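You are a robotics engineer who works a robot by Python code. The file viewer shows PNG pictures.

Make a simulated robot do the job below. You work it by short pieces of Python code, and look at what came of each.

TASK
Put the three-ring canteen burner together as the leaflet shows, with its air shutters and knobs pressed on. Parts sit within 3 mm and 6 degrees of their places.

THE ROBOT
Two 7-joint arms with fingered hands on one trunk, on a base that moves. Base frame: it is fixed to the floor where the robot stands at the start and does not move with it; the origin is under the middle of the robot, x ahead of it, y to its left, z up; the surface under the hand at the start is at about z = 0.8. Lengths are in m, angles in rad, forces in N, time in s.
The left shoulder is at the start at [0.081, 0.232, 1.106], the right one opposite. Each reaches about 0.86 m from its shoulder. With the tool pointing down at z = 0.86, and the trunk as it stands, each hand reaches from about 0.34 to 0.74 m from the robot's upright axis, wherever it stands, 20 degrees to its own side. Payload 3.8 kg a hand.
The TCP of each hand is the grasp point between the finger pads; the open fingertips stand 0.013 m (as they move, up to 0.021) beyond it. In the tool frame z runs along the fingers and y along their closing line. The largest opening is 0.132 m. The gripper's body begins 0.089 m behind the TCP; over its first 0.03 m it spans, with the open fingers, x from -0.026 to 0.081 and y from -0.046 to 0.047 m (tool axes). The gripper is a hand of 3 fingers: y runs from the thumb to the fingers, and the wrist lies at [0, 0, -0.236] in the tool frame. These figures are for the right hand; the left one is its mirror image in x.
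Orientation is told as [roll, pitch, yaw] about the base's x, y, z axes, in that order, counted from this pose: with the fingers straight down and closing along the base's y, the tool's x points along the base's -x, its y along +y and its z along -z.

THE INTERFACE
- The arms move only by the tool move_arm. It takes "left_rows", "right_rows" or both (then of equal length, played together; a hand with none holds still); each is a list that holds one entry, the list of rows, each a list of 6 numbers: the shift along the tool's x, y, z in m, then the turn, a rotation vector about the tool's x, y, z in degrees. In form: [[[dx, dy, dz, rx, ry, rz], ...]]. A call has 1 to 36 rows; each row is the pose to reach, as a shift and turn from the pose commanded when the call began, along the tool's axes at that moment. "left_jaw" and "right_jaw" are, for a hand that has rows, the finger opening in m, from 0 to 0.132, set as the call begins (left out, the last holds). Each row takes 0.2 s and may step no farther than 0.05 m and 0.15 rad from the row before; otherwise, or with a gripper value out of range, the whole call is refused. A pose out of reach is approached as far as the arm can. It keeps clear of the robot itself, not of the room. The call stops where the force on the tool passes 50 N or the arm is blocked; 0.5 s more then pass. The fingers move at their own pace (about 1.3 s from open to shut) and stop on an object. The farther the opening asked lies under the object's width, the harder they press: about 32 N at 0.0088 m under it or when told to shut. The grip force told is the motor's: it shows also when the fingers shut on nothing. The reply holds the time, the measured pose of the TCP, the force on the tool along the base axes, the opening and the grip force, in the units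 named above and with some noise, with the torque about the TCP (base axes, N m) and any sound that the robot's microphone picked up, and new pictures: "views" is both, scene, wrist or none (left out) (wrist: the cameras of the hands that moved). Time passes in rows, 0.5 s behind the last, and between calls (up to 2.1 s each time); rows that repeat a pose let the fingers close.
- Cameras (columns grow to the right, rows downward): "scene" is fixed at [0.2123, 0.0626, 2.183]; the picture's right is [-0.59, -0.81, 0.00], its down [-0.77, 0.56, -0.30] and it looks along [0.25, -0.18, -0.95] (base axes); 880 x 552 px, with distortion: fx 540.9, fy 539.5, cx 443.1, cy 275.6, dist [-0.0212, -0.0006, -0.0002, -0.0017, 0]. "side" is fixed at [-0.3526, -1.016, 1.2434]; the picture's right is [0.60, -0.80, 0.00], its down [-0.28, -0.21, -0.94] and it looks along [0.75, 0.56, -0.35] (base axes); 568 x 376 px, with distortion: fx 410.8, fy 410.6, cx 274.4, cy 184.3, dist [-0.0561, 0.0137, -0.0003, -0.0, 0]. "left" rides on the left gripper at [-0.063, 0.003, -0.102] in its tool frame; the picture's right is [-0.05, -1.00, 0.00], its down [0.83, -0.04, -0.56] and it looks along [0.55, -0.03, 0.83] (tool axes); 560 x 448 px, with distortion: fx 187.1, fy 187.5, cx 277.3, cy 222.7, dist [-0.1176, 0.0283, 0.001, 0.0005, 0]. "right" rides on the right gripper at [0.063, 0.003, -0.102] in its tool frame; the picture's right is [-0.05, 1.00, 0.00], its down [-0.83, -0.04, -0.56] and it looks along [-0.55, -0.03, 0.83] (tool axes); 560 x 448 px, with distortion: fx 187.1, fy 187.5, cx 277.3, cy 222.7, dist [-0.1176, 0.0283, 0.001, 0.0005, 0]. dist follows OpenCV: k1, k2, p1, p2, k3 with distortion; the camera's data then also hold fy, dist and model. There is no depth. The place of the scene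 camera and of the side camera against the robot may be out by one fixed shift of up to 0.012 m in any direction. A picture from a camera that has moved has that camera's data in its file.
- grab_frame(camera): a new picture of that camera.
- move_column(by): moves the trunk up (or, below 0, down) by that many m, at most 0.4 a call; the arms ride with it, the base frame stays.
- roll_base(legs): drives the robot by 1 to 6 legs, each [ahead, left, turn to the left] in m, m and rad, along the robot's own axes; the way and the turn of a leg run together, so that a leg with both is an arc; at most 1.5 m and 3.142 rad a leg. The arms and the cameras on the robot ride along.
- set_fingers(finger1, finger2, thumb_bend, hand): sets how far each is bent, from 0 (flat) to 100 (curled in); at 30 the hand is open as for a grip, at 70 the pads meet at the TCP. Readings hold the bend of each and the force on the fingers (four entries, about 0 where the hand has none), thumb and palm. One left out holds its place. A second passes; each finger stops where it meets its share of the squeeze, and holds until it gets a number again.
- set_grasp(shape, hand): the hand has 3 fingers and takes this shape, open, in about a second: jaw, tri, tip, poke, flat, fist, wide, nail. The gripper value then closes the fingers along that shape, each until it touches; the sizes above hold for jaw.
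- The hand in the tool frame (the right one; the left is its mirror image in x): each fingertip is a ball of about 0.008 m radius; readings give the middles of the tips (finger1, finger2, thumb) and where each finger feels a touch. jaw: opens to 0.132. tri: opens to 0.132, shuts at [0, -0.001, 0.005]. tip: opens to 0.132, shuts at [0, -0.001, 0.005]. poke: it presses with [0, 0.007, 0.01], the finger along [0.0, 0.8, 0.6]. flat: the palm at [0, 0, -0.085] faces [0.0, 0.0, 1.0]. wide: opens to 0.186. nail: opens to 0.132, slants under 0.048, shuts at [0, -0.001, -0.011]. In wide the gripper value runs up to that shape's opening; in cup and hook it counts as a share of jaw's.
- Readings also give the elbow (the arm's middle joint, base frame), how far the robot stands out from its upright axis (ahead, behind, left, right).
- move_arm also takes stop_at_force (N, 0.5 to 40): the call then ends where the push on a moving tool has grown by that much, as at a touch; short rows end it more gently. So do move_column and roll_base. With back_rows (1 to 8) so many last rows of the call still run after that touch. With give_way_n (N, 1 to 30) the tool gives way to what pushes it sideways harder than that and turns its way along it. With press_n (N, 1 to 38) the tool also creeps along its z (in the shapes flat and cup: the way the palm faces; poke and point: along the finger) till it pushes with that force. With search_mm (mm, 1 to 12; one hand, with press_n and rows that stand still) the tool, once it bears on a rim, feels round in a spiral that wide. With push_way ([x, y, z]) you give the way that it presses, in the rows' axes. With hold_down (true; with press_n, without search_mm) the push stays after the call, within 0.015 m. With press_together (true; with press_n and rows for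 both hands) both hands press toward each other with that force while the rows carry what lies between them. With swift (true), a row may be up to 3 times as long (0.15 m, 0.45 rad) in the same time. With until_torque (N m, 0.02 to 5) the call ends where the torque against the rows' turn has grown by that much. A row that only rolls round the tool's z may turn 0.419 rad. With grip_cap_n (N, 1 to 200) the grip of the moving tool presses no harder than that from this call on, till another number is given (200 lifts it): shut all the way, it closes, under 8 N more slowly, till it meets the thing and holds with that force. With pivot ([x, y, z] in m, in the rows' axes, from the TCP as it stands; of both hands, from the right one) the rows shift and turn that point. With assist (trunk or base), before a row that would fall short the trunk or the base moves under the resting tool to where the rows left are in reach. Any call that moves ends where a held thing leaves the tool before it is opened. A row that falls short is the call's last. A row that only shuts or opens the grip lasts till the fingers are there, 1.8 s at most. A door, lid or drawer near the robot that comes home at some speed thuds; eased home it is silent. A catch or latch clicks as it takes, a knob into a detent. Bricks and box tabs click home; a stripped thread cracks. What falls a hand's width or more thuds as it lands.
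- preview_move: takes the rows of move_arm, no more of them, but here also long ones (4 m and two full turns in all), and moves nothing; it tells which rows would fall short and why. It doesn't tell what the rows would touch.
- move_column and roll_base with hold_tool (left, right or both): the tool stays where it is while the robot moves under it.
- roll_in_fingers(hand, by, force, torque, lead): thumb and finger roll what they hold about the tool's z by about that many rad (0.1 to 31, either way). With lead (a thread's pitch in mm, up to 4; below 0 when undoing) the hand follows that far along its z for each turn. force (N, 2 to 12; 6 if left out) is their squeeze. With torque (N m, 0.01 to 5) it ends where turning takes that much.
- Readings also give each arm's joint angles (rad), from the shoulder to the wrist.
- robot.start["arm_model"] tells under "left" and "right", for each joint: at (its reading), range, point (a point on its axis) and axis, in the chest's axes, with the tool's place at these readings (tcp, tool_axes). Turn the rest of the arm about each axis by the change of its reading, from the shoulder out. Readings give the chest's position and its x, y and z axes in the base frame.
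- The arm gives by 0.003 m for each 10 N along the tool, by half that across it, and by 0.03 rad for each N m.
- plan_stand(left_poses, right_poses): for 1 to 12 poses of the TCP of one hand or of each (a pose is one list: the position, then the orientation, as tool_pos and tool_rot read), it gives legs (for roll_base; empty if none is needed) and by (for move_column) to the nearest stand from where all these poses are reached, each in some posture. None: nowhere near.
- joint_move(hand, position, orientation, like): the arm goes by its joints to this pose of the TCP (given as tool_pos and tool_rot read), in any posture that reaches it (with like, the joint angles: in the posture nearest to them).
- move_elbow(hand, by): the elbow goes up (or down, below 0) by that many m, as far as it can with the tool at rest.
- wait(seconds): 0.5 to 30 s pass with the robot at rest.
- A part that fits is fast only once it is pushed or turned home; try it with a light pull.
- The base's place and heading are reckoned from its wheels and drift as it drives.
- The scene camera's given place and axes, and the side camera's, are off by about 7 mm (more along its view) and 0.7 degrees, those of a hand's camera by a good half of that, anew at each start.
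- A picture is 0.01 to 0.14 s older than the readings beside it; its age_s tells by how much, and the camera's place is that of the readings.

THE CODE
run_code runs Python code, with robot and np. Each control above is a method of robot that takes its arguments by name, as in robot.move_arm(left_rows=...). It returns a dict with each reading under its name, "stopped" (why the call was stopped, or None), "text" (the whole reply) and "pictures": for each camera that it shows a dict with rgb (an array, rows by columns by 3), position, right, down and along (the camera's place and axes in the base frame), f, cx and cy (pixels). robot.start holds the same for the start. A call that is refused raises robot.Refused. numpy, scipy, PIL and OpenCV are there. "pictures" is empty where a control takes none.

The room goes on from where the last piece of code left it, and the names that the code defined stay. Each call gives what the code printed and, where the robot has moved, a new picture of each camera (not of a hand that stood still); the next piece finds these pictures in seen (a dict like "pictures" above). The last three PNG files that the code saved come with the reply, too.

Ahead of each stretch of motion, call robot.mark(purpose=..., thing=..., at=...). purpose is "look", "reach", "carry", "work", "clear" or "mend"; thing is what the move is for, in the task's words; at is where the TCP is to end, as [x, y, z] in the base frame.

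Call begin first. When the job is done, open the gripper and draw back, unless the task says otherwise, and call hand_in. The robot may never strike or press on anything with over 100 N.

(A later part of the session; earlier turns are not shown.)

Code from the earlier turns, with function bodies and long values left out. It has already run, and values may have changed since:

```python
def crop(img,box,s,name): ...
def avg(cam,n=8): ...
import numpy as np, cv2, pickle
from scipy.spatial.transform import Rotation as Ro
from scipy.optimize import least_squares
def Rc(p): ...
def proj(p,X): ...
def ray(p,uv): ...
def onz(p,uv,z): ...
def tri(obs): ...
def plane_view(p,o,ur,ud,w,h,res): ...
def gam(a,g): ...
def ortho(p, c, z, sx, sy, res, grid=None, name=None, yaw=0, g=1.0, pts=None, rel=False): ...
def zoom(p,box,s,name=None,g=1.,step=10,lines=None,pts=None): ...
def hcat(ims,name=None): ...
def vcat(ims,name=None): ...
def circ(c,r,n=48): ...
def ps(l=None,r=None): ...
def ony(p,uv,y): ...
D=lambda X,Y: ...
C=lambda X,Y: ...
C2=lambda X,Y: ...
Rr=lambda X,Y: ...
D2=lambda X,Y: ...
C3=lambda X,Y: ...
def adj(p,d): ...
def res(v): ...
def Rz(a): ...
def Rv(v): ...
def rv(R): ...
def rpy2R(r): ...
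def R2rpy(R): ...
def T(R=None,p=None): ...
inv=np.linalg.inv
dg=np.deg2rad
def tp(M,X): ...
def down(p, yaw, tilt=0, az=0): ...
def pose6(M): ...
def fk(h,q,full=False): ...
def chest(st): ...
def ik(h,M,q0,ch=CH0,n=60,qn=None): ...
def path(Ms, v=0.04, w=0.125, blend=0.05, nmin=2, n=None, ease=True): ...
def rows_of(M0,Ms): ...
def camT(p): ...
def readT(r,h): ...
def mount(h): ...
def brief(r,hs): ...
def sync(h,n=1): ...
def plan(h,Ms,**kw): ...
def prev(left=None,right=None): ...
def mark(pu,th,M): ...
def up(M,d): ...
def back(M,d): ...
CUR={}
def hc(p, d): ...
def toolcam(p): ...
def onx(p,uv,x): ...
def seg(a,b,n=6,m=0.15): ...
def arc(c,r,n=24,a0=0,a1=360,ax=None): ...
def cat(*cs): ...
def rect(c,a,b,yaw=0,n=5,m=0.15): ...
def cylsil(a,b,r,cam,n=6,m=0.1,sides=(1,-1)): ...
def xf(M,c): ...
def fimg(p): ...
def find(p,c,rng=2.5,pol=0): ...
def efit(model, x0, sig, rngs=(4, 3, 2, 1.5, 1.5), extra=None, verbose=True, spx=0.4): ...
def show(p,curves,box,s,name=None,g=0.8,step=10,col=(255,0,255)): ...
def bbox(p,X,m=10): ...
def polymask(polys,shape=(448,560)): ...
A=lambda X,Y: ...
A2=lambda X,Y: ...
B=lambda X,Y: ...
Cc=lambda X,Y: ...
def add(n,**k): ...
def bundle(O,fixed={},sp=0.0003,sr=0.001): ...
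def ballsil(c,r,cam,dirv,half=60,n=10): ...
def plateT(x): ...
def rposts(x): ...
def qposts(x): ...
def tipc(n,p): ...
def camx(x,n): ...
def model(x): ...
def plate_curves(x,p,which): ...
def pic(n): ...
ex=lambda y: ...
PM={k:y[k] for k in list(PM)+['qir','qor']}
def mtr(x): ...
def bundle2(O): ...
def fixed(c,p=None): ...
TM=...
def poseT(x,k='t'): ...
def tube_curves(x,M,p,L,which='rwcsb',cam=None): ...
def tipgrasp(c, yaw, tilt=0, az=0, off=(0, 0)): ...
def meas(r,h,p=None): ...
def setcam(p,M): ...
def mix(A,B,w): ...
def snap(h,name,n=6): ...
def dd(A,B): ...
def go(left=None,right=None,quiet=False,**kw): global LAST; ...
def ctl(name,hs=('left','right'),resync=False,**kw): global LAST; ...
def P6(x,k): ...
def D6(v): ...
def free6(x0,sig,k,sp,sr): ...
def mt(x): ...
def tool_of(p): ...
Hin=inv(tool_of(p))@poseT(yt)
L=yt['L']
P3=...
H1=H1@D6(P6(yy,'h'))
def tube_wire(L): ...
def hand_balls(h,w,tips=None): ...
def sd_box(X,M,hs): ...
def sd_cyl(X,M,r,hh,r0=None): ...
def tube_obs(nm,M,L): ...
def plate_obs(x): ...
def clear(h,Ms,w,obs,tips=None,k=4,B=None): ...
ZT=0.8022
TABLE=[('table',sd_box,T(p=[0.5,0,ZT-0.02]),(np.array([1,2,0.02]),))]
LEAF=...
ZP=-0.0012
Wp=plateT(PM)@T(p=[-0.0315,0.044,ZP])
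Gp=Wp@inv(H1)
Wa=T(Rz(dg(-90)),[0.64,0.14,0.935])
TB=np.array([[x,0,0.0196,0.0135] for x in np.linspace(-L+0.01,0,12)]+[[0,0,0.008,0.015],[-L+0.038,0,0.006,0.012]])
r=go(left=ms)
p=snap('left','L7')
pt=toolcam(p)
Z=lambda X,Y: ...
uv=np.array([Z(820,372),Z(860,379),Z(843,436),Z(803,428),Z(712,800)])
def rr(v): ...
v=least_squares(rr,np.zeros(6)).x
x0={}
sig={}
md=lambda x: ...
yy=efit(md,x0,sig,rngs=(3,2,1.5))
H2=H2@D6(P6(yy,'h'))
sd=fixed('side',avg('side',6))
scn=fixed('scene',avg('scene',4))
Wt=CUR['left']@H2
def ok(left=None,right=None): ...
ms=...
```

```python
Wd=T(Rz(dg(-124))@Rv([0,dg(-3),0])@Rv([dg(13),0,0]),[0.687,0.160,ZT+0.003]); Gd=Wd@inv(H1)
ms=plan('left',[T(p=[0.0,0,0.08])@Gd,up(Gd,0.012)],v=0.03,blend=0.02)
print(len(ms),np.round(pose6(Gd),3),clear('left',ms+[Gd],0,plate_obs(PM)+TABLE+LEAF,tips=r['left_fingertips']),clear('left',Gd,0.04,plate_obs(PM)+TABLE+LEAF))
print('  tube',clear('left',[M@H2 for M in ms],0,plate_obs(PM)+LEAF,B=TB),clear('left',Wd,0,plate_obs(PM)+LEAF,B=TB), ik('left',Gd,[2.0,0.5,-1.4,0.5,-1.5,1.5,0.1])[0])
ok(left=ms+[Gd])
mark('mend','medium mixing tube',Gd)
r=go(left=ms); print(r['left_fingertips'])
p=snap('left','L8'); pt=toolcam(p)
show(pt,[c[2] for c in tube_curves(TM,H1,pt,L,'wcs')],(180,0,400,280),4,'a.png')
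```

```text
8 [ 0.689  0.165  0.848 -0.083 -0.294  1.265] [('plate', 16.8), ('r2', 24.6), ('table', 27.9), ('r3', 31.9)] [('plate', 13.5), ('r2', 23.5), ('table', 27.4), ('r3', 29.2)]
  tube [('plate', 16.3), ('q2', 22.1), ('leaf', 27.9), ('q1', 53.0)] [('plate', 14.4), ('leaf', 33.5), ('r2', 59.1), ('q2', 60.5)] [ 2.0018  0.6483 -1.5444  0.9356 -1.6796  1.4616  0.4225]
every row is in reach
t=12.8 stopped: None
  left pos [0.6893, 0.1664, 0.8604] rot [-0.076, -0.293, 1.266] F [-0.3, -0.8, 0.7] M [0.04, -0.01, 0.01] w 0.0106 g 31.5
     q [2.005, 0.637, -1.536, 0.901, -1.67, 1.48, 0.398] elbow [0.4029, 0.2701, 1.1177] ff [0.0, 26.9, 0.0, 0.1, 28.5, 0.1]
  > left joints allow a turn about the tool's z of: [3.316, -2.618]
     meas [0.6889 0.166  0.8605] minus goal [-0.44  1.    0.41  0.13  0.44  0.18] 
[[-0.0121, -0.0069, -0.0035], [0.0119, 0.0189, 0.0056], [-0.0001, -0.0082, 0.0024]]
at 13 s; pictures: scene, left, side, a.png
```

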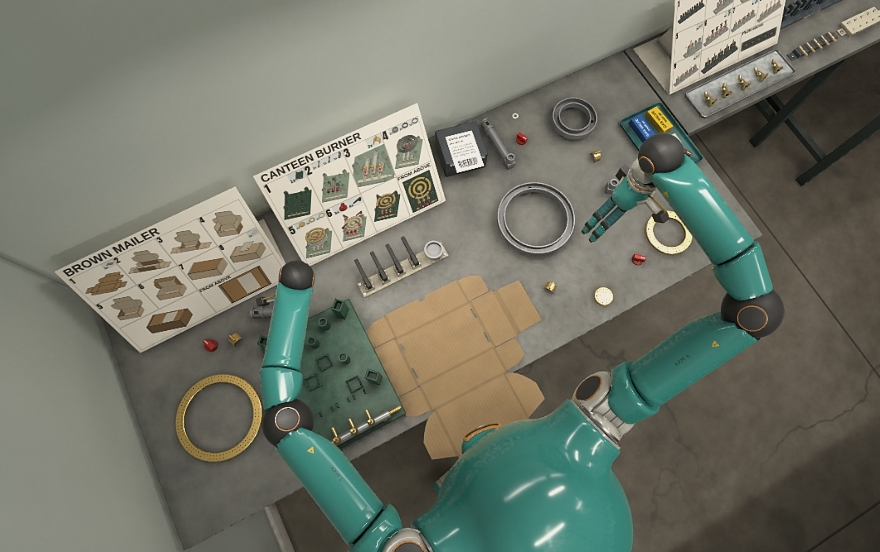

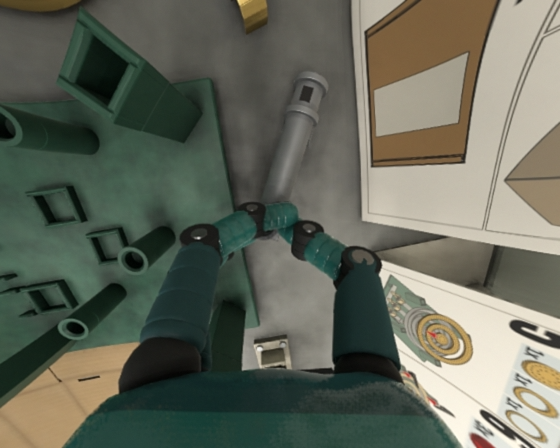

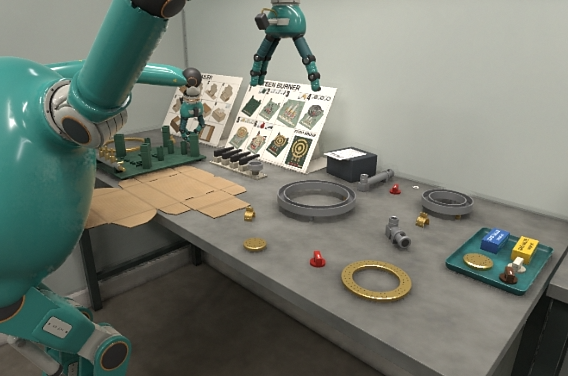

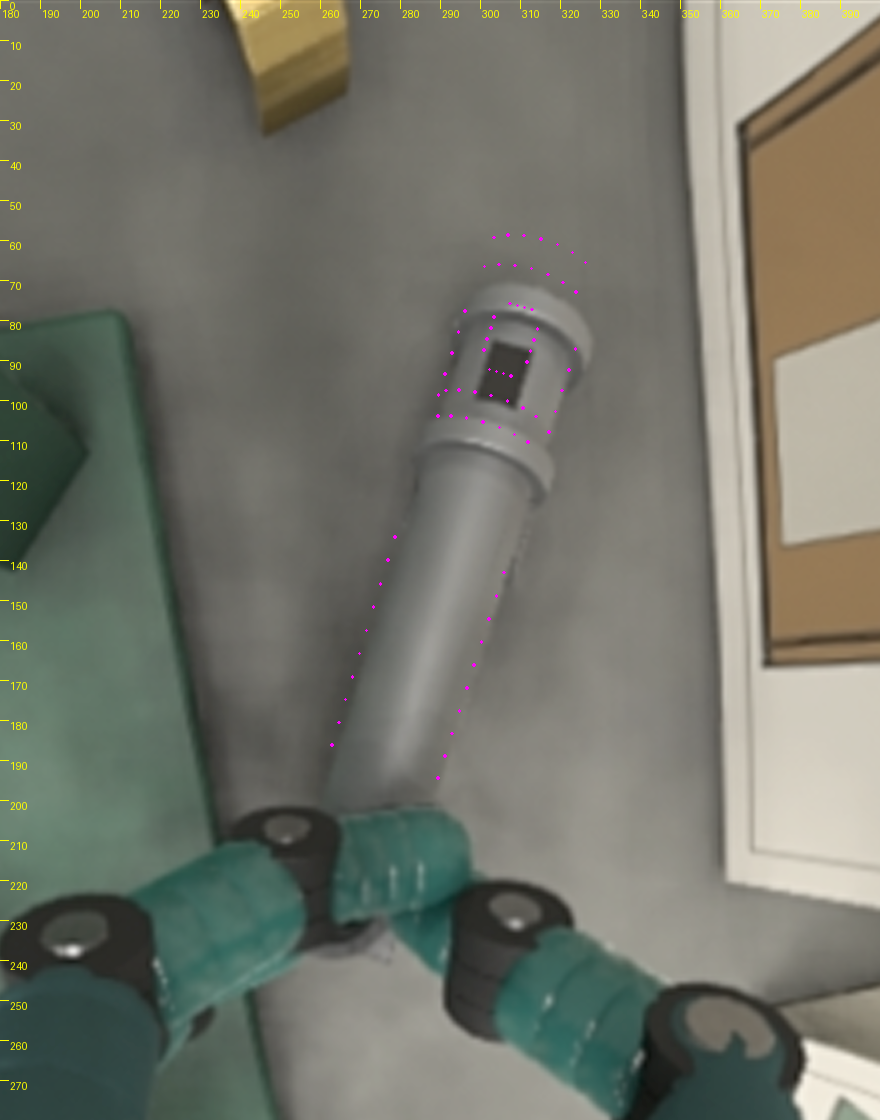

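```python
r=go(left=plan('left',[up(CUR['left'],-0.02)],v=0.004,ease=False),stop_at_force=5)
print(r['left_fingertips'])
zoom(snap('left','L9',2),(180,0,400,280),3,'a.png')
```

```text
t=14.3 stopped: stopped in row 5 (left hand): the force on the tool changed by as much as was asked; the commanded pose now lies on the row's line, as far along as the tool got
  left pos [0.6886, 0.1677, 0.8475] rot [-0.075, -0.291, 1.266] F [-0.3, 0.4, 1.5] M [0.03, 0.03, 0.0] w 0.0077 g 29.0
     q [1.988, 0.63, -1.539, 0.895, -1.677, 1.466, 0.4] elbow [0.4049, 0.2689, 1.1122] ff [0.1, 21.3, 0.0, 0.0, 25.1, 0.1]
  > left joints allow a turn about the tool's z of: [3.316, -2.618]
  > stopped in row 5 (left hand): the force on the tool changed by as much as was asked; the commanded pose now lies on the row's line, as far along as the tool got
     meas [0.6884 0.1673 0.8489] minus goal [-0.92  2.29  8.79  0.06  0.53  0.25] RESYNC
[[-0.0121, -0.0069, -0.0035], [0.012, 0.0168, 0.0048], [-0.0003, -0.0088, 0.0035]]
at 14 s; pictures: scene, left, side, a.png
```

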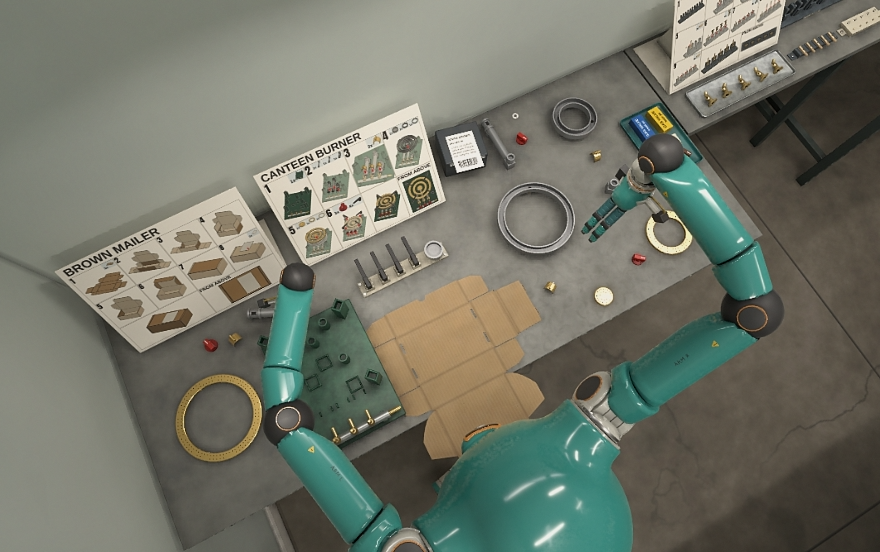

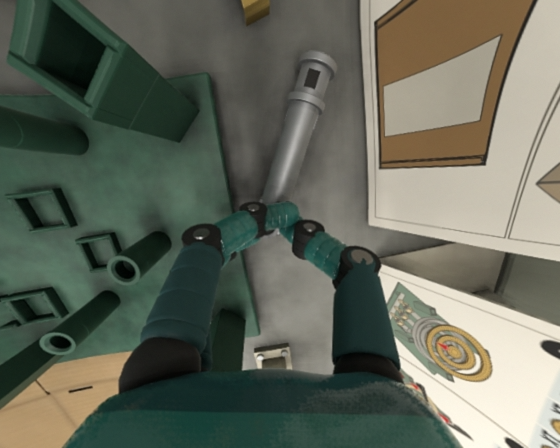

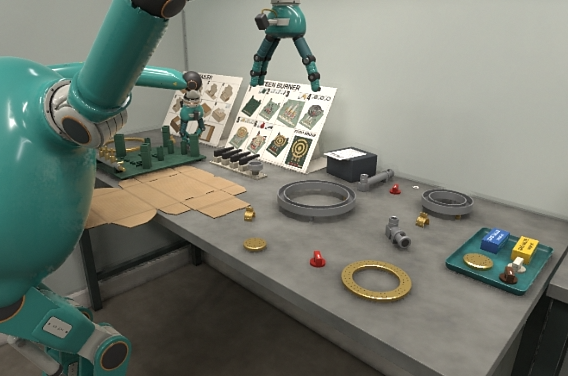

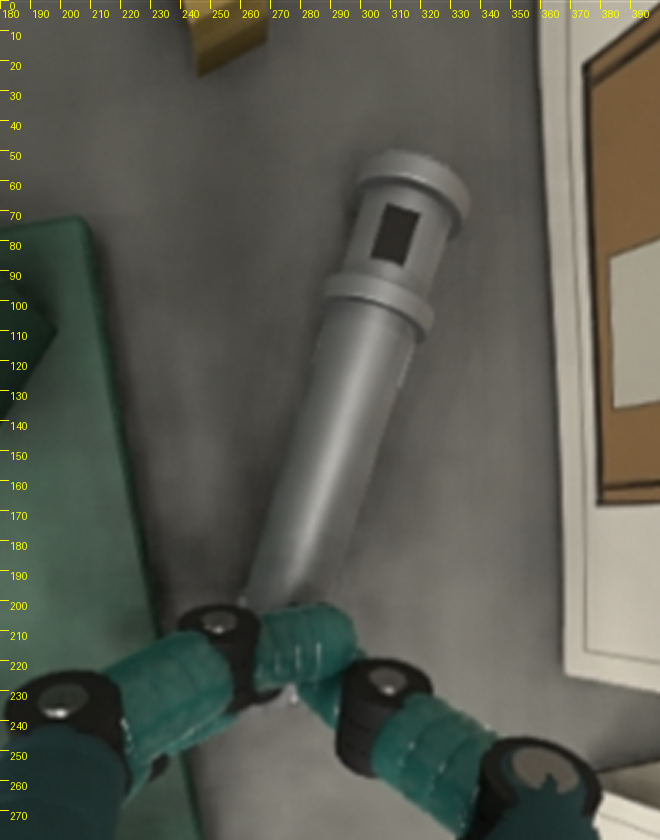

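```python
mark('mend','medium mixing tube',[0.705,0.185,0.826])
r=go(left=[CUR['left']]*3,left_jaw=0.046,quiet=True); print(r['left_width'],r['left_fingertips'])
Wd=T(Rz(dg(-125)),[0.687,0.158,ZT])
G=Wd@tipgrasp([-0.033,0,0.0196],180,14,90)
ms=plan('left',[up(CUR['left'],0.02),back(G,0.04)],v=0.02,w=0.1,blend=0.01); ok(left=ms)
r=go(left=ms)
p=snap('left','L10')
show(p,[c[2] for c in tube_curves(TM,Wd,p,L)],(180,0,400,280),4,'a.png')
```

```text
0.0467 [[-0.0115, 0.0312, 0.0049], [0.0115, 0.0308, 0.0053], [0.0004, -0.0325, 0.0041]]
every row is in reach
t=19.0 stopped: None
  left pos [0.6977, 0.1898, 0.865] rot [-0.253, 0.0, 0.957] F [-0.4, -0.8, -0.1] M [0.0, -0.01, -0.01] w 0.0464 g 0.0
     q [1.874, 0.892, -1.344, 1.044, -1.491, 1.267, -0.054] elbow [0.3832, 0.3565, 1.1073] ff [0.0, 0.0, 0.1, 0.0, 0.1, 0.0]
  > left joints allow a turn about the tool's z of: [2.793, -2.967]
     meas [0.6972 0.1897 0.8647] minus goal [ 0.09 -1.47 -0.27 -0.23 -0.38 -0.22]
at 19 s; pictures: scene, left, side, a.png
```

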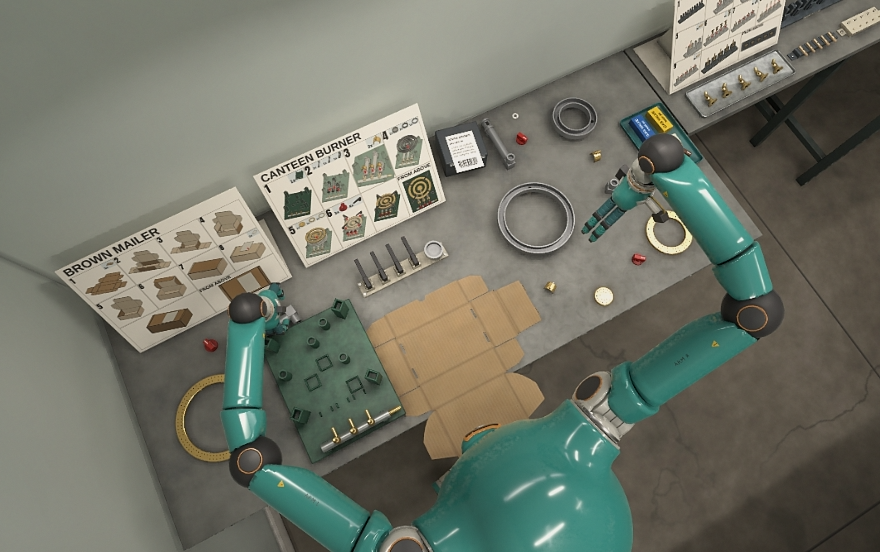

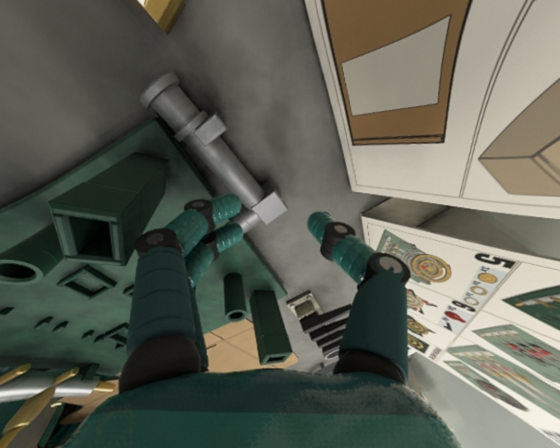

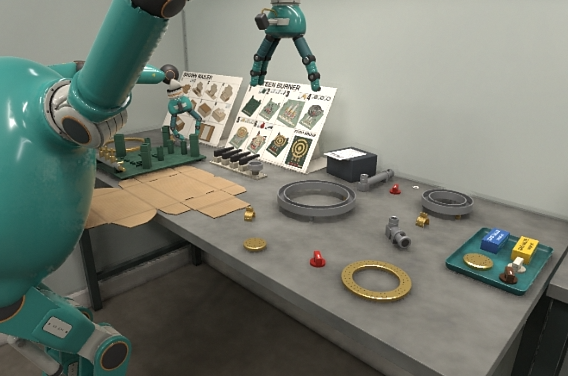

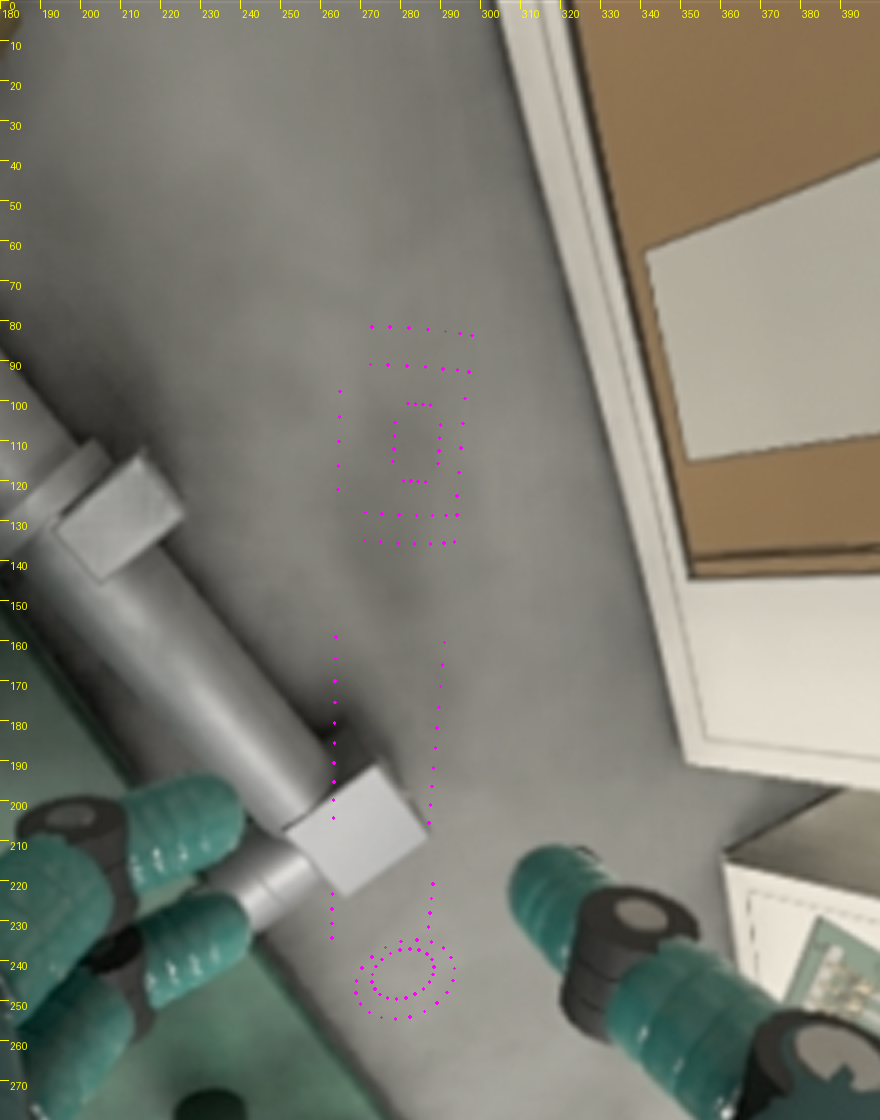

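```python
p=pic('L10'); Z=lambda X,Y:(180+X/4,Y/4)
print(onz(p,np.array([Z(377,763),Z(428,835),Z(346,897),Z(287,828)]),ZT+0.024))
print(onz(p,np.array([Z(141,452),Z(184,515),Z(101,582),Z(56,527)]),ZT+0.024))
scn=fixed('scene',avg('scene',4))
ortho(p,(0.69,0.2),ZT+0.013,0.12,0.2,0.00015,0.01,'a.png')
zoom(p,(125,60,300,250),7,'b.png')
```

```text
[[0.7083 0.1931 0.8262]
 [0.7081 0.1707 0.8262]
 [0.6843 0.1693 0.8262]
 [0.6845 0.1928 0.8262]]
[[0.7073 0.2648 0.8262]
 [0.7068 0.2532 0.8262]
 [0.6884 0.253  0.8262]
 [0.6886 0.2641 0.8262]]
at 19 s; pictures: a.png, b.png
```

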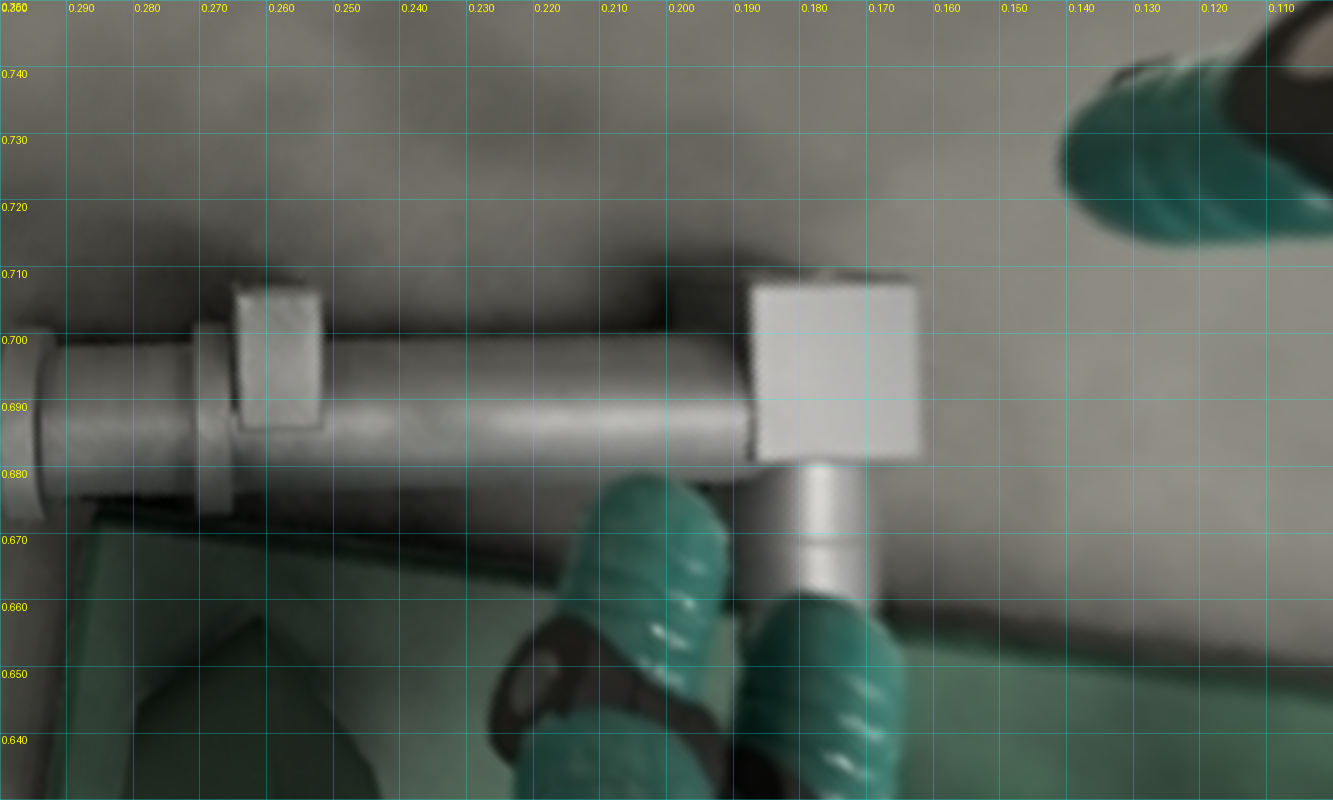

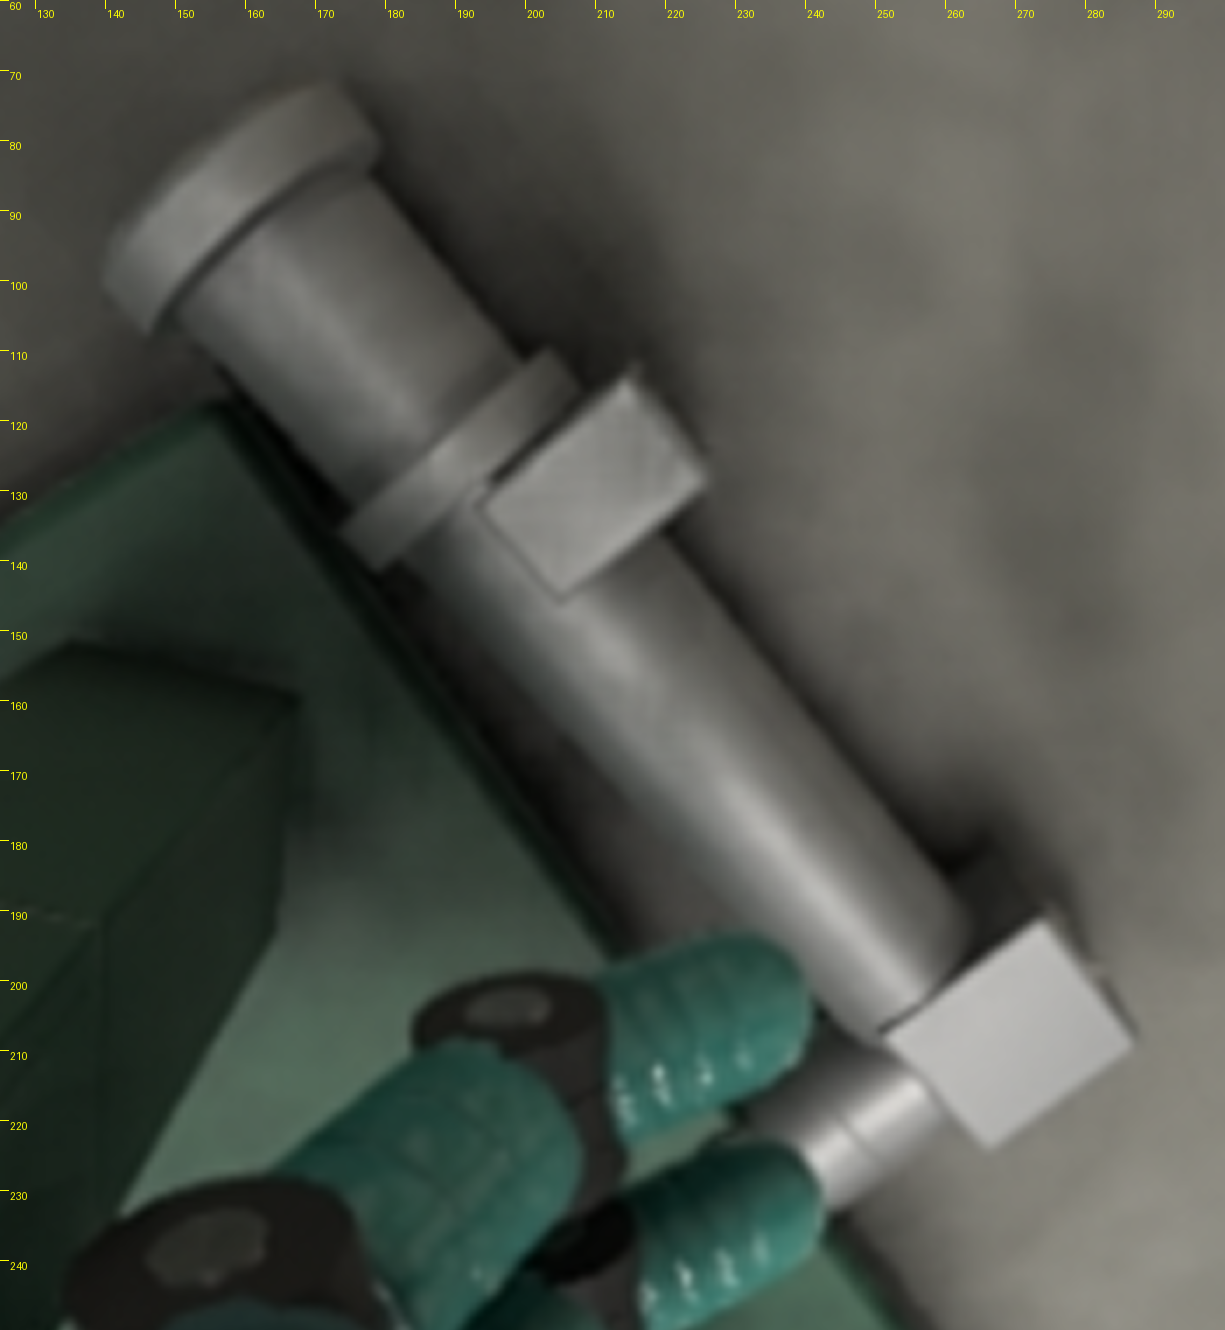

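```python
p=pic('L10')
Rs=np.array([[0,-1,0],[0,0,1],[-1,0,0]],float).T
W0=T(Rs,[0.7082,0.1815,ZT+0.012])
TM.update(f0=0.0345,f1=0.046,fh=0.019)
def side_curves(x,M,p,L):
    cam=tp(inv(M),p['position']); b=x['bw']; h=x['bh']; ah=x['ah']
    o=[cat(seg([-b,b,0],[b,b,0]),seg([b,b,0],[b,b,h]),seg([b,b,h],[-b,b,h]),seg([-b,b,h],[-b,b,0])),
       cat(seg([-L+x['f0'],b,0],[-L+x['f1'],b,0],3),seg([-L+x['f1'],b,0],[-L+x['f1'],b,x['fh']],4),seg([-L+x['f0'],b,0],[-L+x['f0'],b,x['fh']],4)),
       cylsil([-L+0.05,0,ah],[-0.03,0,ah],x['tr'],cam,10),cylsil([-L+0.008,0,ah],[-L+0.026,0,ah],x['tr'],cam,5)]
    o+=[arc([-L+d,0,ah],x['cr'],7,-40,60,([0,1.,0],[0,0,1.])) for d in (0,x['c1'],x['c2'],x['c3'])]
    return [('s',p,xf(M,c),0) for c in o]
x0=dict(TM);sig=dict(f0=.002,f1=.002,ah=.001,bh=.001); free6(x0,sig,'h',[.003,.001,.003],[0.02,0.03,0.02])
md=lambda x:side_curves(x,W0@D6(P6(x,'h')),p,L)
yy=efit(md,x0,sig); Ws=W0@D6(P6(yy,'h')); print(Ws)
show(p,[c[2] for c in md(yy)],(125,60,300,250),5,'a.png')
def locate(p,which,sp=0.003,sr=0.004,rngs=(5,3,2,1.5),verbose=True,base=None):
    base=base or PM; x0=dict(base); sig=dict(px=sp,py=sp,pz=min(sp,0.002),pa=max(sr,sp*2)); x0.update(prx=0,pry=0); sig.update(prx=0.003,pry=0.003)
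    y=efit(lambda x:plate_curves(x,p,which),x0,sig,rngs=rngs,verbose=verbose); return y
y=locate(p,['r2','r4','q1','q2']); show(p,[c[2] for c in plate_curves(y,p,['r2','r4','q1','q2'])],(0,130,310,380),4,'b.png',g=0.6)
ctr=tp(Ws,[(0.012-L)/2,0,TM['ah']]); print(ctr)
SH=[('shut',sd_box,T(p=[0.717,0.335,0.818]),(np.array([0.013,0.015,0.016]),))]
G=tipgrasp(ctr+[0,0,0.001],0,3,0)
print(clear('left',G,0.15,plate_obs(PM)+TABLE+LEAF+SH,k=6))
ms=plan('left',[up(CUR['left'],0.02),back(G,0.06),G]); prev(left=ms); print(ik('left',G,r['left_joint angles']))
HL=inv(G)@Ws
# hand-over
for pos,roll,yaw in [((0.55,0.03,1.0),-35,0),((0.53,0.0,1.0),-30,0),((0.55,0.0,0.98),-30,15)]:
    Wh=T(Rz(dg(yaw))@Rv([dg(-roll),0,0]),pos); GL=Wh@inv(HL); HRg=inv(tipgrasp([-0.033,0,0.0196],180,14,90)); GR=Wh@inv(HRg)
    print(np.round(pose6(GL),2),np.round(pose6(GR),2))
    for h,Ms,q in [('left',path([G,up(G,0.13),GL]),r['left_joint angles']),('right',path([CUR['right'],back(GR,0.1),GR]),r['right_joint angles'])]:
        for M in Ms: q,e,el=ik(h,M,q)
        print('  ',h,len(Ms),q,round(e,4),el)
    BL=hand_balls('left',0.13); BR=hand_balls('right',0.04); A_=tp(GL,BL[:,:3]); B_=tp(GR,BR[:,:3])
    print('   gap',(np.linalg.norm(A_[:,None]-B_[None],axis=2)-BL[:,3][:,None]-BR[:,3][None]).min())
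```

```text
f0=0.0334(0.0003) f1=0.0451(0.0003) ah=0.0192(0.0003) bh=0.0246(0.0004) h0=0.0011(0.0001) h1=-0.0013(0.0006) h2=0.0002(0.0003) h3=0.0048(0.0184) h4=0.0154(0.0036) h5=-0.0214(0.0089)
  n 93 median px 0.26 in 0.7px 0.77
[[ 0.0155 -0.0047 -0.9999  0.708 ]
 [-0.9997 -0.0215 -0.0154  0.1804]
 [-0.0214  0.9998 -0.005   0.8129]
 [ 0.      0.      0.      1.    ]]
px=0.5317(0.0002) py=0.1813(0.0002) pz=0.8176(0.0002) pa=-0.1480(0.0014) prx=0.0028(0.0013) pry=0.0050(0.0019)
  n 135 median px 0.29 in 0.7px 0.84
[0.6876 0.233  0.814 ]
[('shut', -1.9), ('q2', 2.1), ('table', 9.6), ('plate', 21.5), ('r2', 61.7), ('leaf', 74.4)]
every row is in reach
(array([ 1.8615,  0.7944, -1.3931,  0.8239, -1.5088,  1.4109, -1.1361]), np.float64(2.1257160794229704e-05), array([0.3939, 0.3301, 1.0864]))
[ 0.5   0.02  1.02 -0.04  0.91  1.55] [ 0.52  0.02  1.02 -0.86  0.    3.14]
   left 20 [ 1.8291  1.2587 -1.1246  1.8807 -0.9238  0.8724  0.8864] 0.0 [0.3205 0.4534 1.1334]
   right 30 [ 1.5987  0.8962 -0.6517  1.7282 -1.3214  1.2629 -0.4514] 0.0 [ 0.3666 -0.3863  1.044 ]
   gap 0.022212612159861568
[ 0.48 -0.01  1.02 -0.04  1.    1.54] [ 0.5  -0.01  1.02 -0.77  0.    3.14]
   left 20 [ 1.8061  1.246  -1.1322  1.968  -0.9371  0.7324  0.9255] 0.0 [0.3226 0.4522 1.1269]
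   right 30 [ 1.5829  0.9448 -0.5999  1.8093 -1.3316  1.3669 -0.3908] 0.0 [ 0.3589 -0.4011  1.0481]
   gap 0.022212612159861568
[ 0.5  -0.02  1.   -0.04  1.    1.81] [ 0.52 -0.02  1.   -0.77  0.   -2.88]
   left 22 [ 1.9022  1.2463 -1.3032  2.0793 -1.4044  0.5058  1.5002] 0.0 [0.3253 0.4462 1.1431]
   right 28 [-1.1297  2.5456  1.7764  1.5394  2.3845 -1.0609  2.0734] 0.0778 [ 0.2916 -0.4239  1.1963]
   gap 0.022212612159861506
at 19 s; pictures: scene, side, a.png, b.png
```

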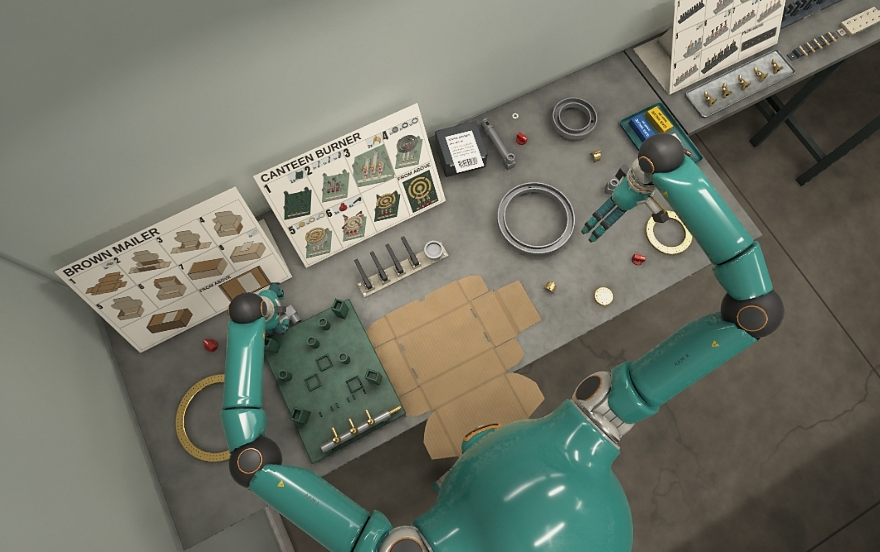

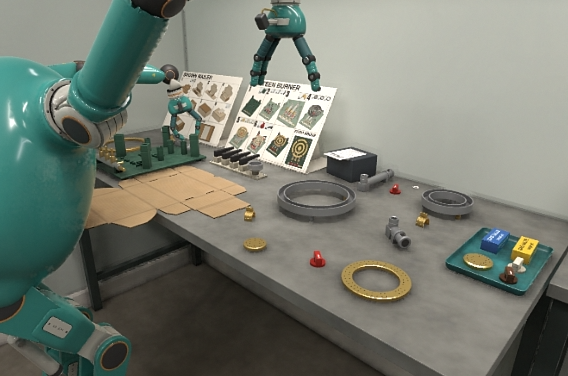

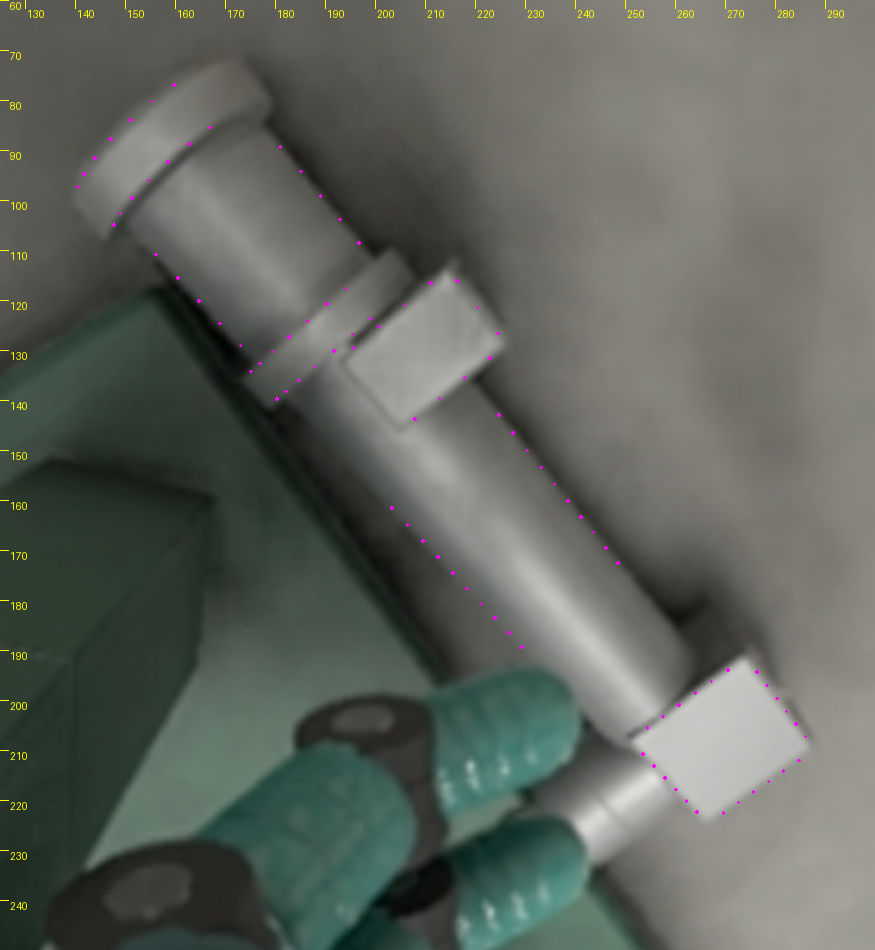

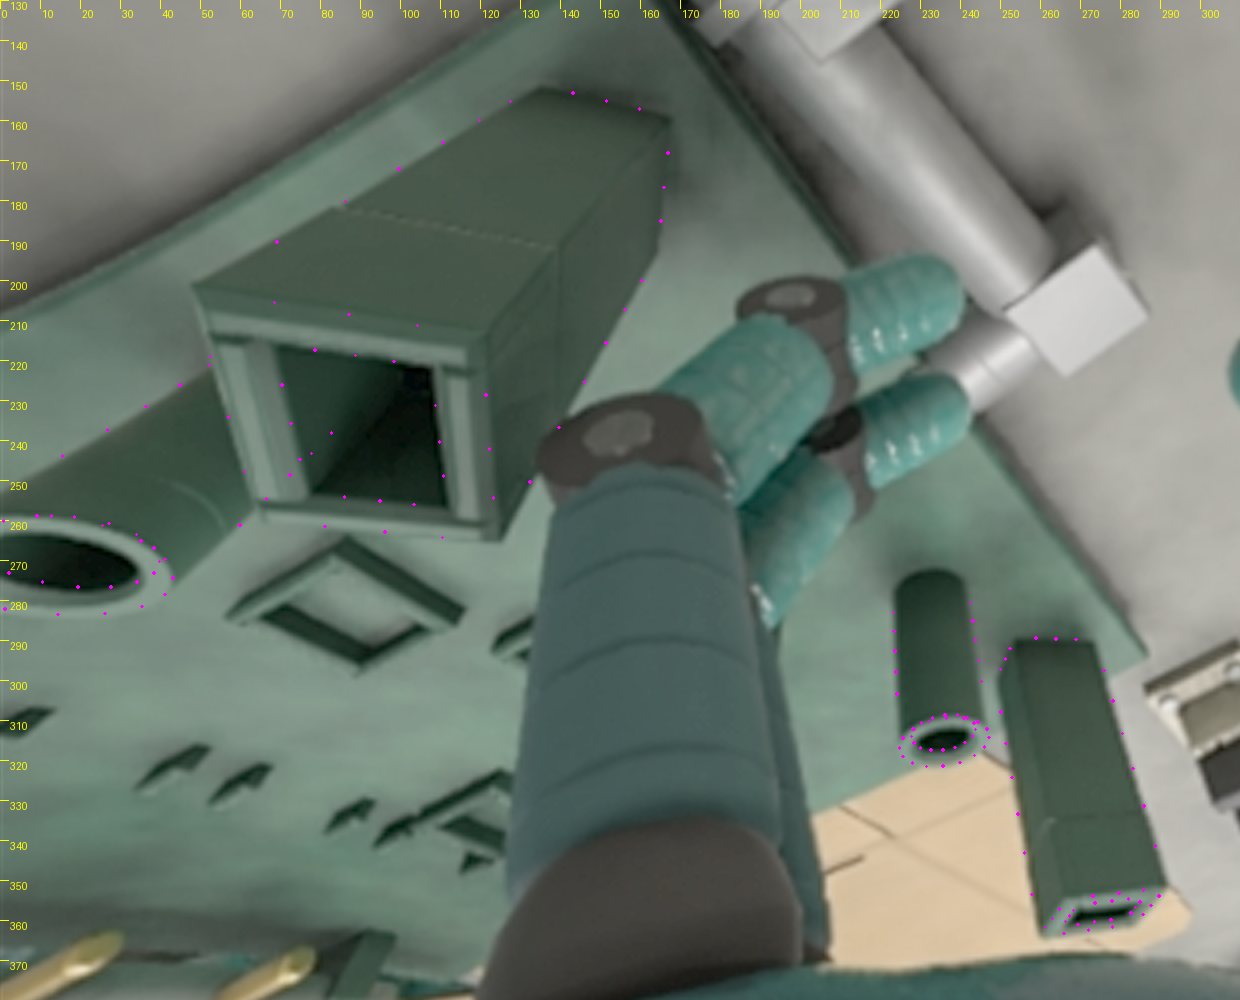

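```python
hcat([zoom(pic('L7'),(325,25,365,70),14),zoom(pic('L8'),(220,0,280,45),14)],'a.png')
print(onz(pic('L7'),np.array([(100+943/4,254/4),(100+1015/4,246/4)]),ZT))
print(onz(pic('L8'),np.array([(180+265/4,136/4),(180+348/4,95/4)]),ZT))
ortho(pic('L7'),(0.715,0.335),ZT,0.06,0.08,0.0001,0.01,'b.png')
```

```text
[[0.7111 0.3137 0.8022]
 [0.7343 0.318  0.8022]]
[[0.7125 0.3127 0.8022]
 [0.7314 0.3159 0.8022]]
at 19 s; pictures: a.png, b.png
```

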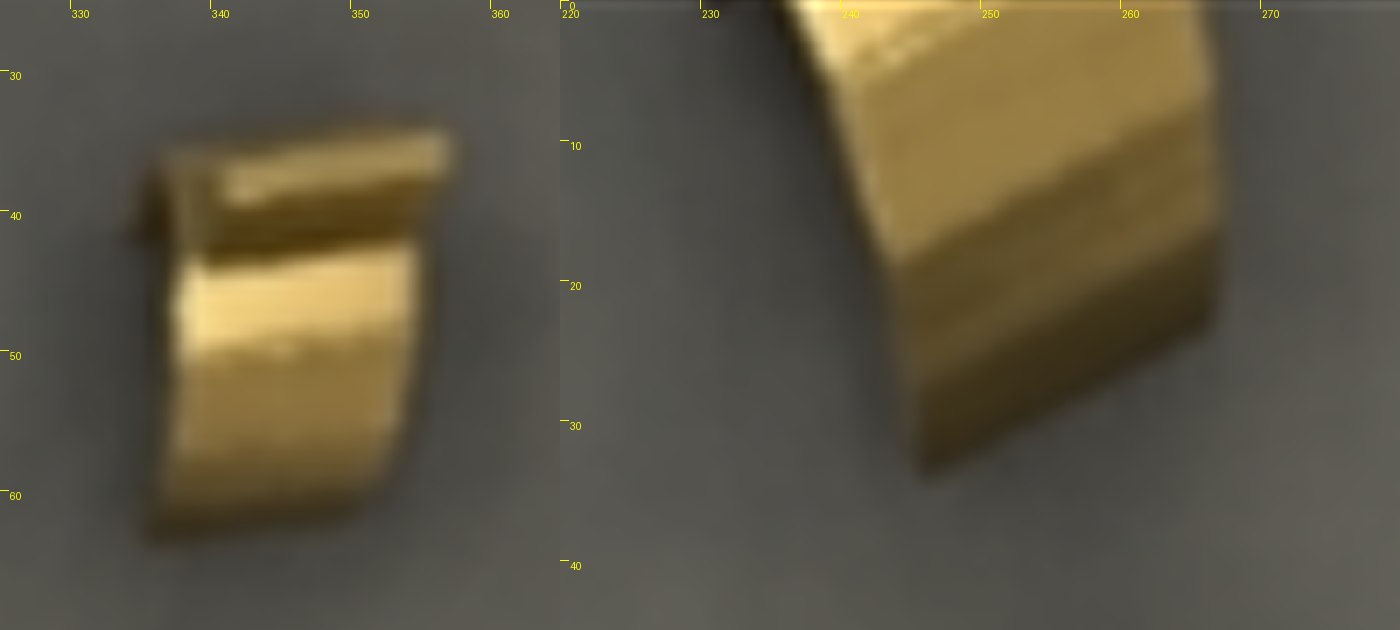

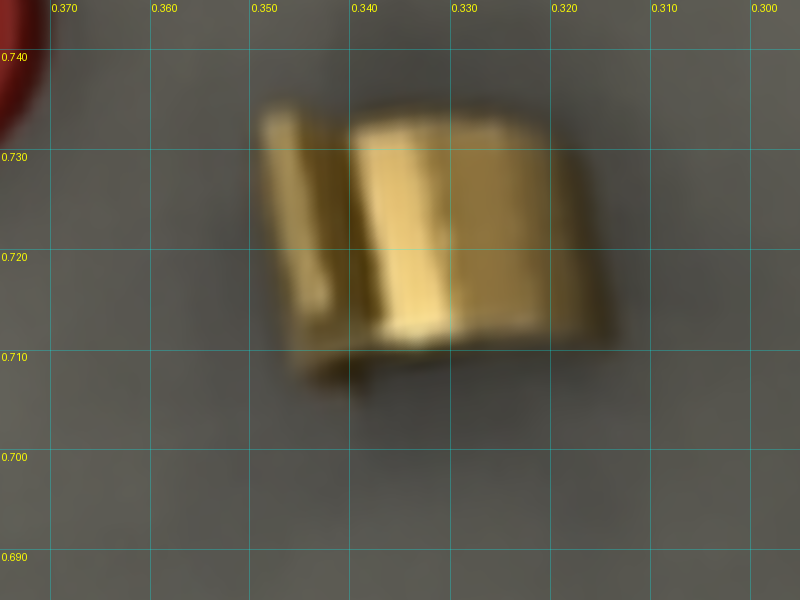

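```python
ctr=np.array([0.6878,0.2328,0.8152])
G=tipgrasp(ctr,0.9,1,0)
SH=[('shut',sd_box,T(Rz(dg(10)),[0.7195,0.3275,0.818]),(np.array([0.0095,0.014,0.016]),))]
print(clear('left',G,0.132,plate_obs(PM)+TABLE+LEAF+SH,k=6))
ms=plan('left',[up(CUR['left'],0.04),back(G,0.085)],v=0.03,blend=0.02); ok(left=ms+[back(G,0.04),G])
print(clear('left',ms,0.046,plate_obs(PM)+LEAF),clear('left',ms[-1],0.186,plate_obs(PM)+LEAF))
mark('mend','medium mixing tube',G)
r=go(left=ms)
r=ctl('set_grasp',hs=['left'],shape='wide',hand='left'); print(r['left_fingertips'])
p=snap('left','L11')
show(p,[c[2] for c in side_curves(yy,Ws,p,L)],(100,40,460,300),4,'a.png')
```

```text
[('q2', 3.8), ('table', 4.7), ('shut', 6.8), ('plate', 12.2), ('r2', 66.0), ('leaf', 70.0)]
every row is in reach
[('q2', 3.4), ('plate', 35.3), ('r3', 54.8), ('r2', 73.1)] [('q2', 52.9), ('r2', 77.7), ('q1', 77.8), ('plate', 98.5)]
t=21.7 stopped: None
  left pos [0.6866, 0.2322, 0.9034] rot [-0.007, -0.026, 0.015] F [0.3, -0.6, -0.1] M [0.04, 0.01, 0.02] w 0.0464 g 0.0
     q [1.977, 0.785, -1.361, 0.735, -1.478, 1.578, -1.171] elbow [0.3963, 0.318, 1.128] ff [0.0, 0.1, 0.0, 0.0, 0.1, 0.0]
  > left joints allow a turn about the tool's z of: [1.745, -4.189]
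     meas [0.6873 0.2326 0.9033] minus goal [ 1.07 -0.19 -1.4  -0.3  -0.44  0.02] 
t=22.6 stopped: None
  left pos [0.6866, 0.2322, 0.9034] rot [-0.007, -0.026, 0.016] F [-1.0, 0.3, 0.4] M [0.02, 0.0, -0.01] w 0.1569 g 0.1
     q [1.977, 0.785, -1.361, 0.737, -1.478, 1.578, -1.169] elbow [0.3942, 0.3154, 1.1299] ff [0.0, 0.0, 0.1, 0.0, 0.1, 0.0]
     meas left [0.6873 0.2326 0.9033] minus cur [ 1.03 -0.2  -1.41 -0.3  -0.45  0.12]
[[-0.0118, 0.101, -0.0119], [0.0123, 0.1011, -0.0126], [-0.0005, -0.0975, -0.0118]]
at 23 s; pictures: scene, left, side, a.png
```

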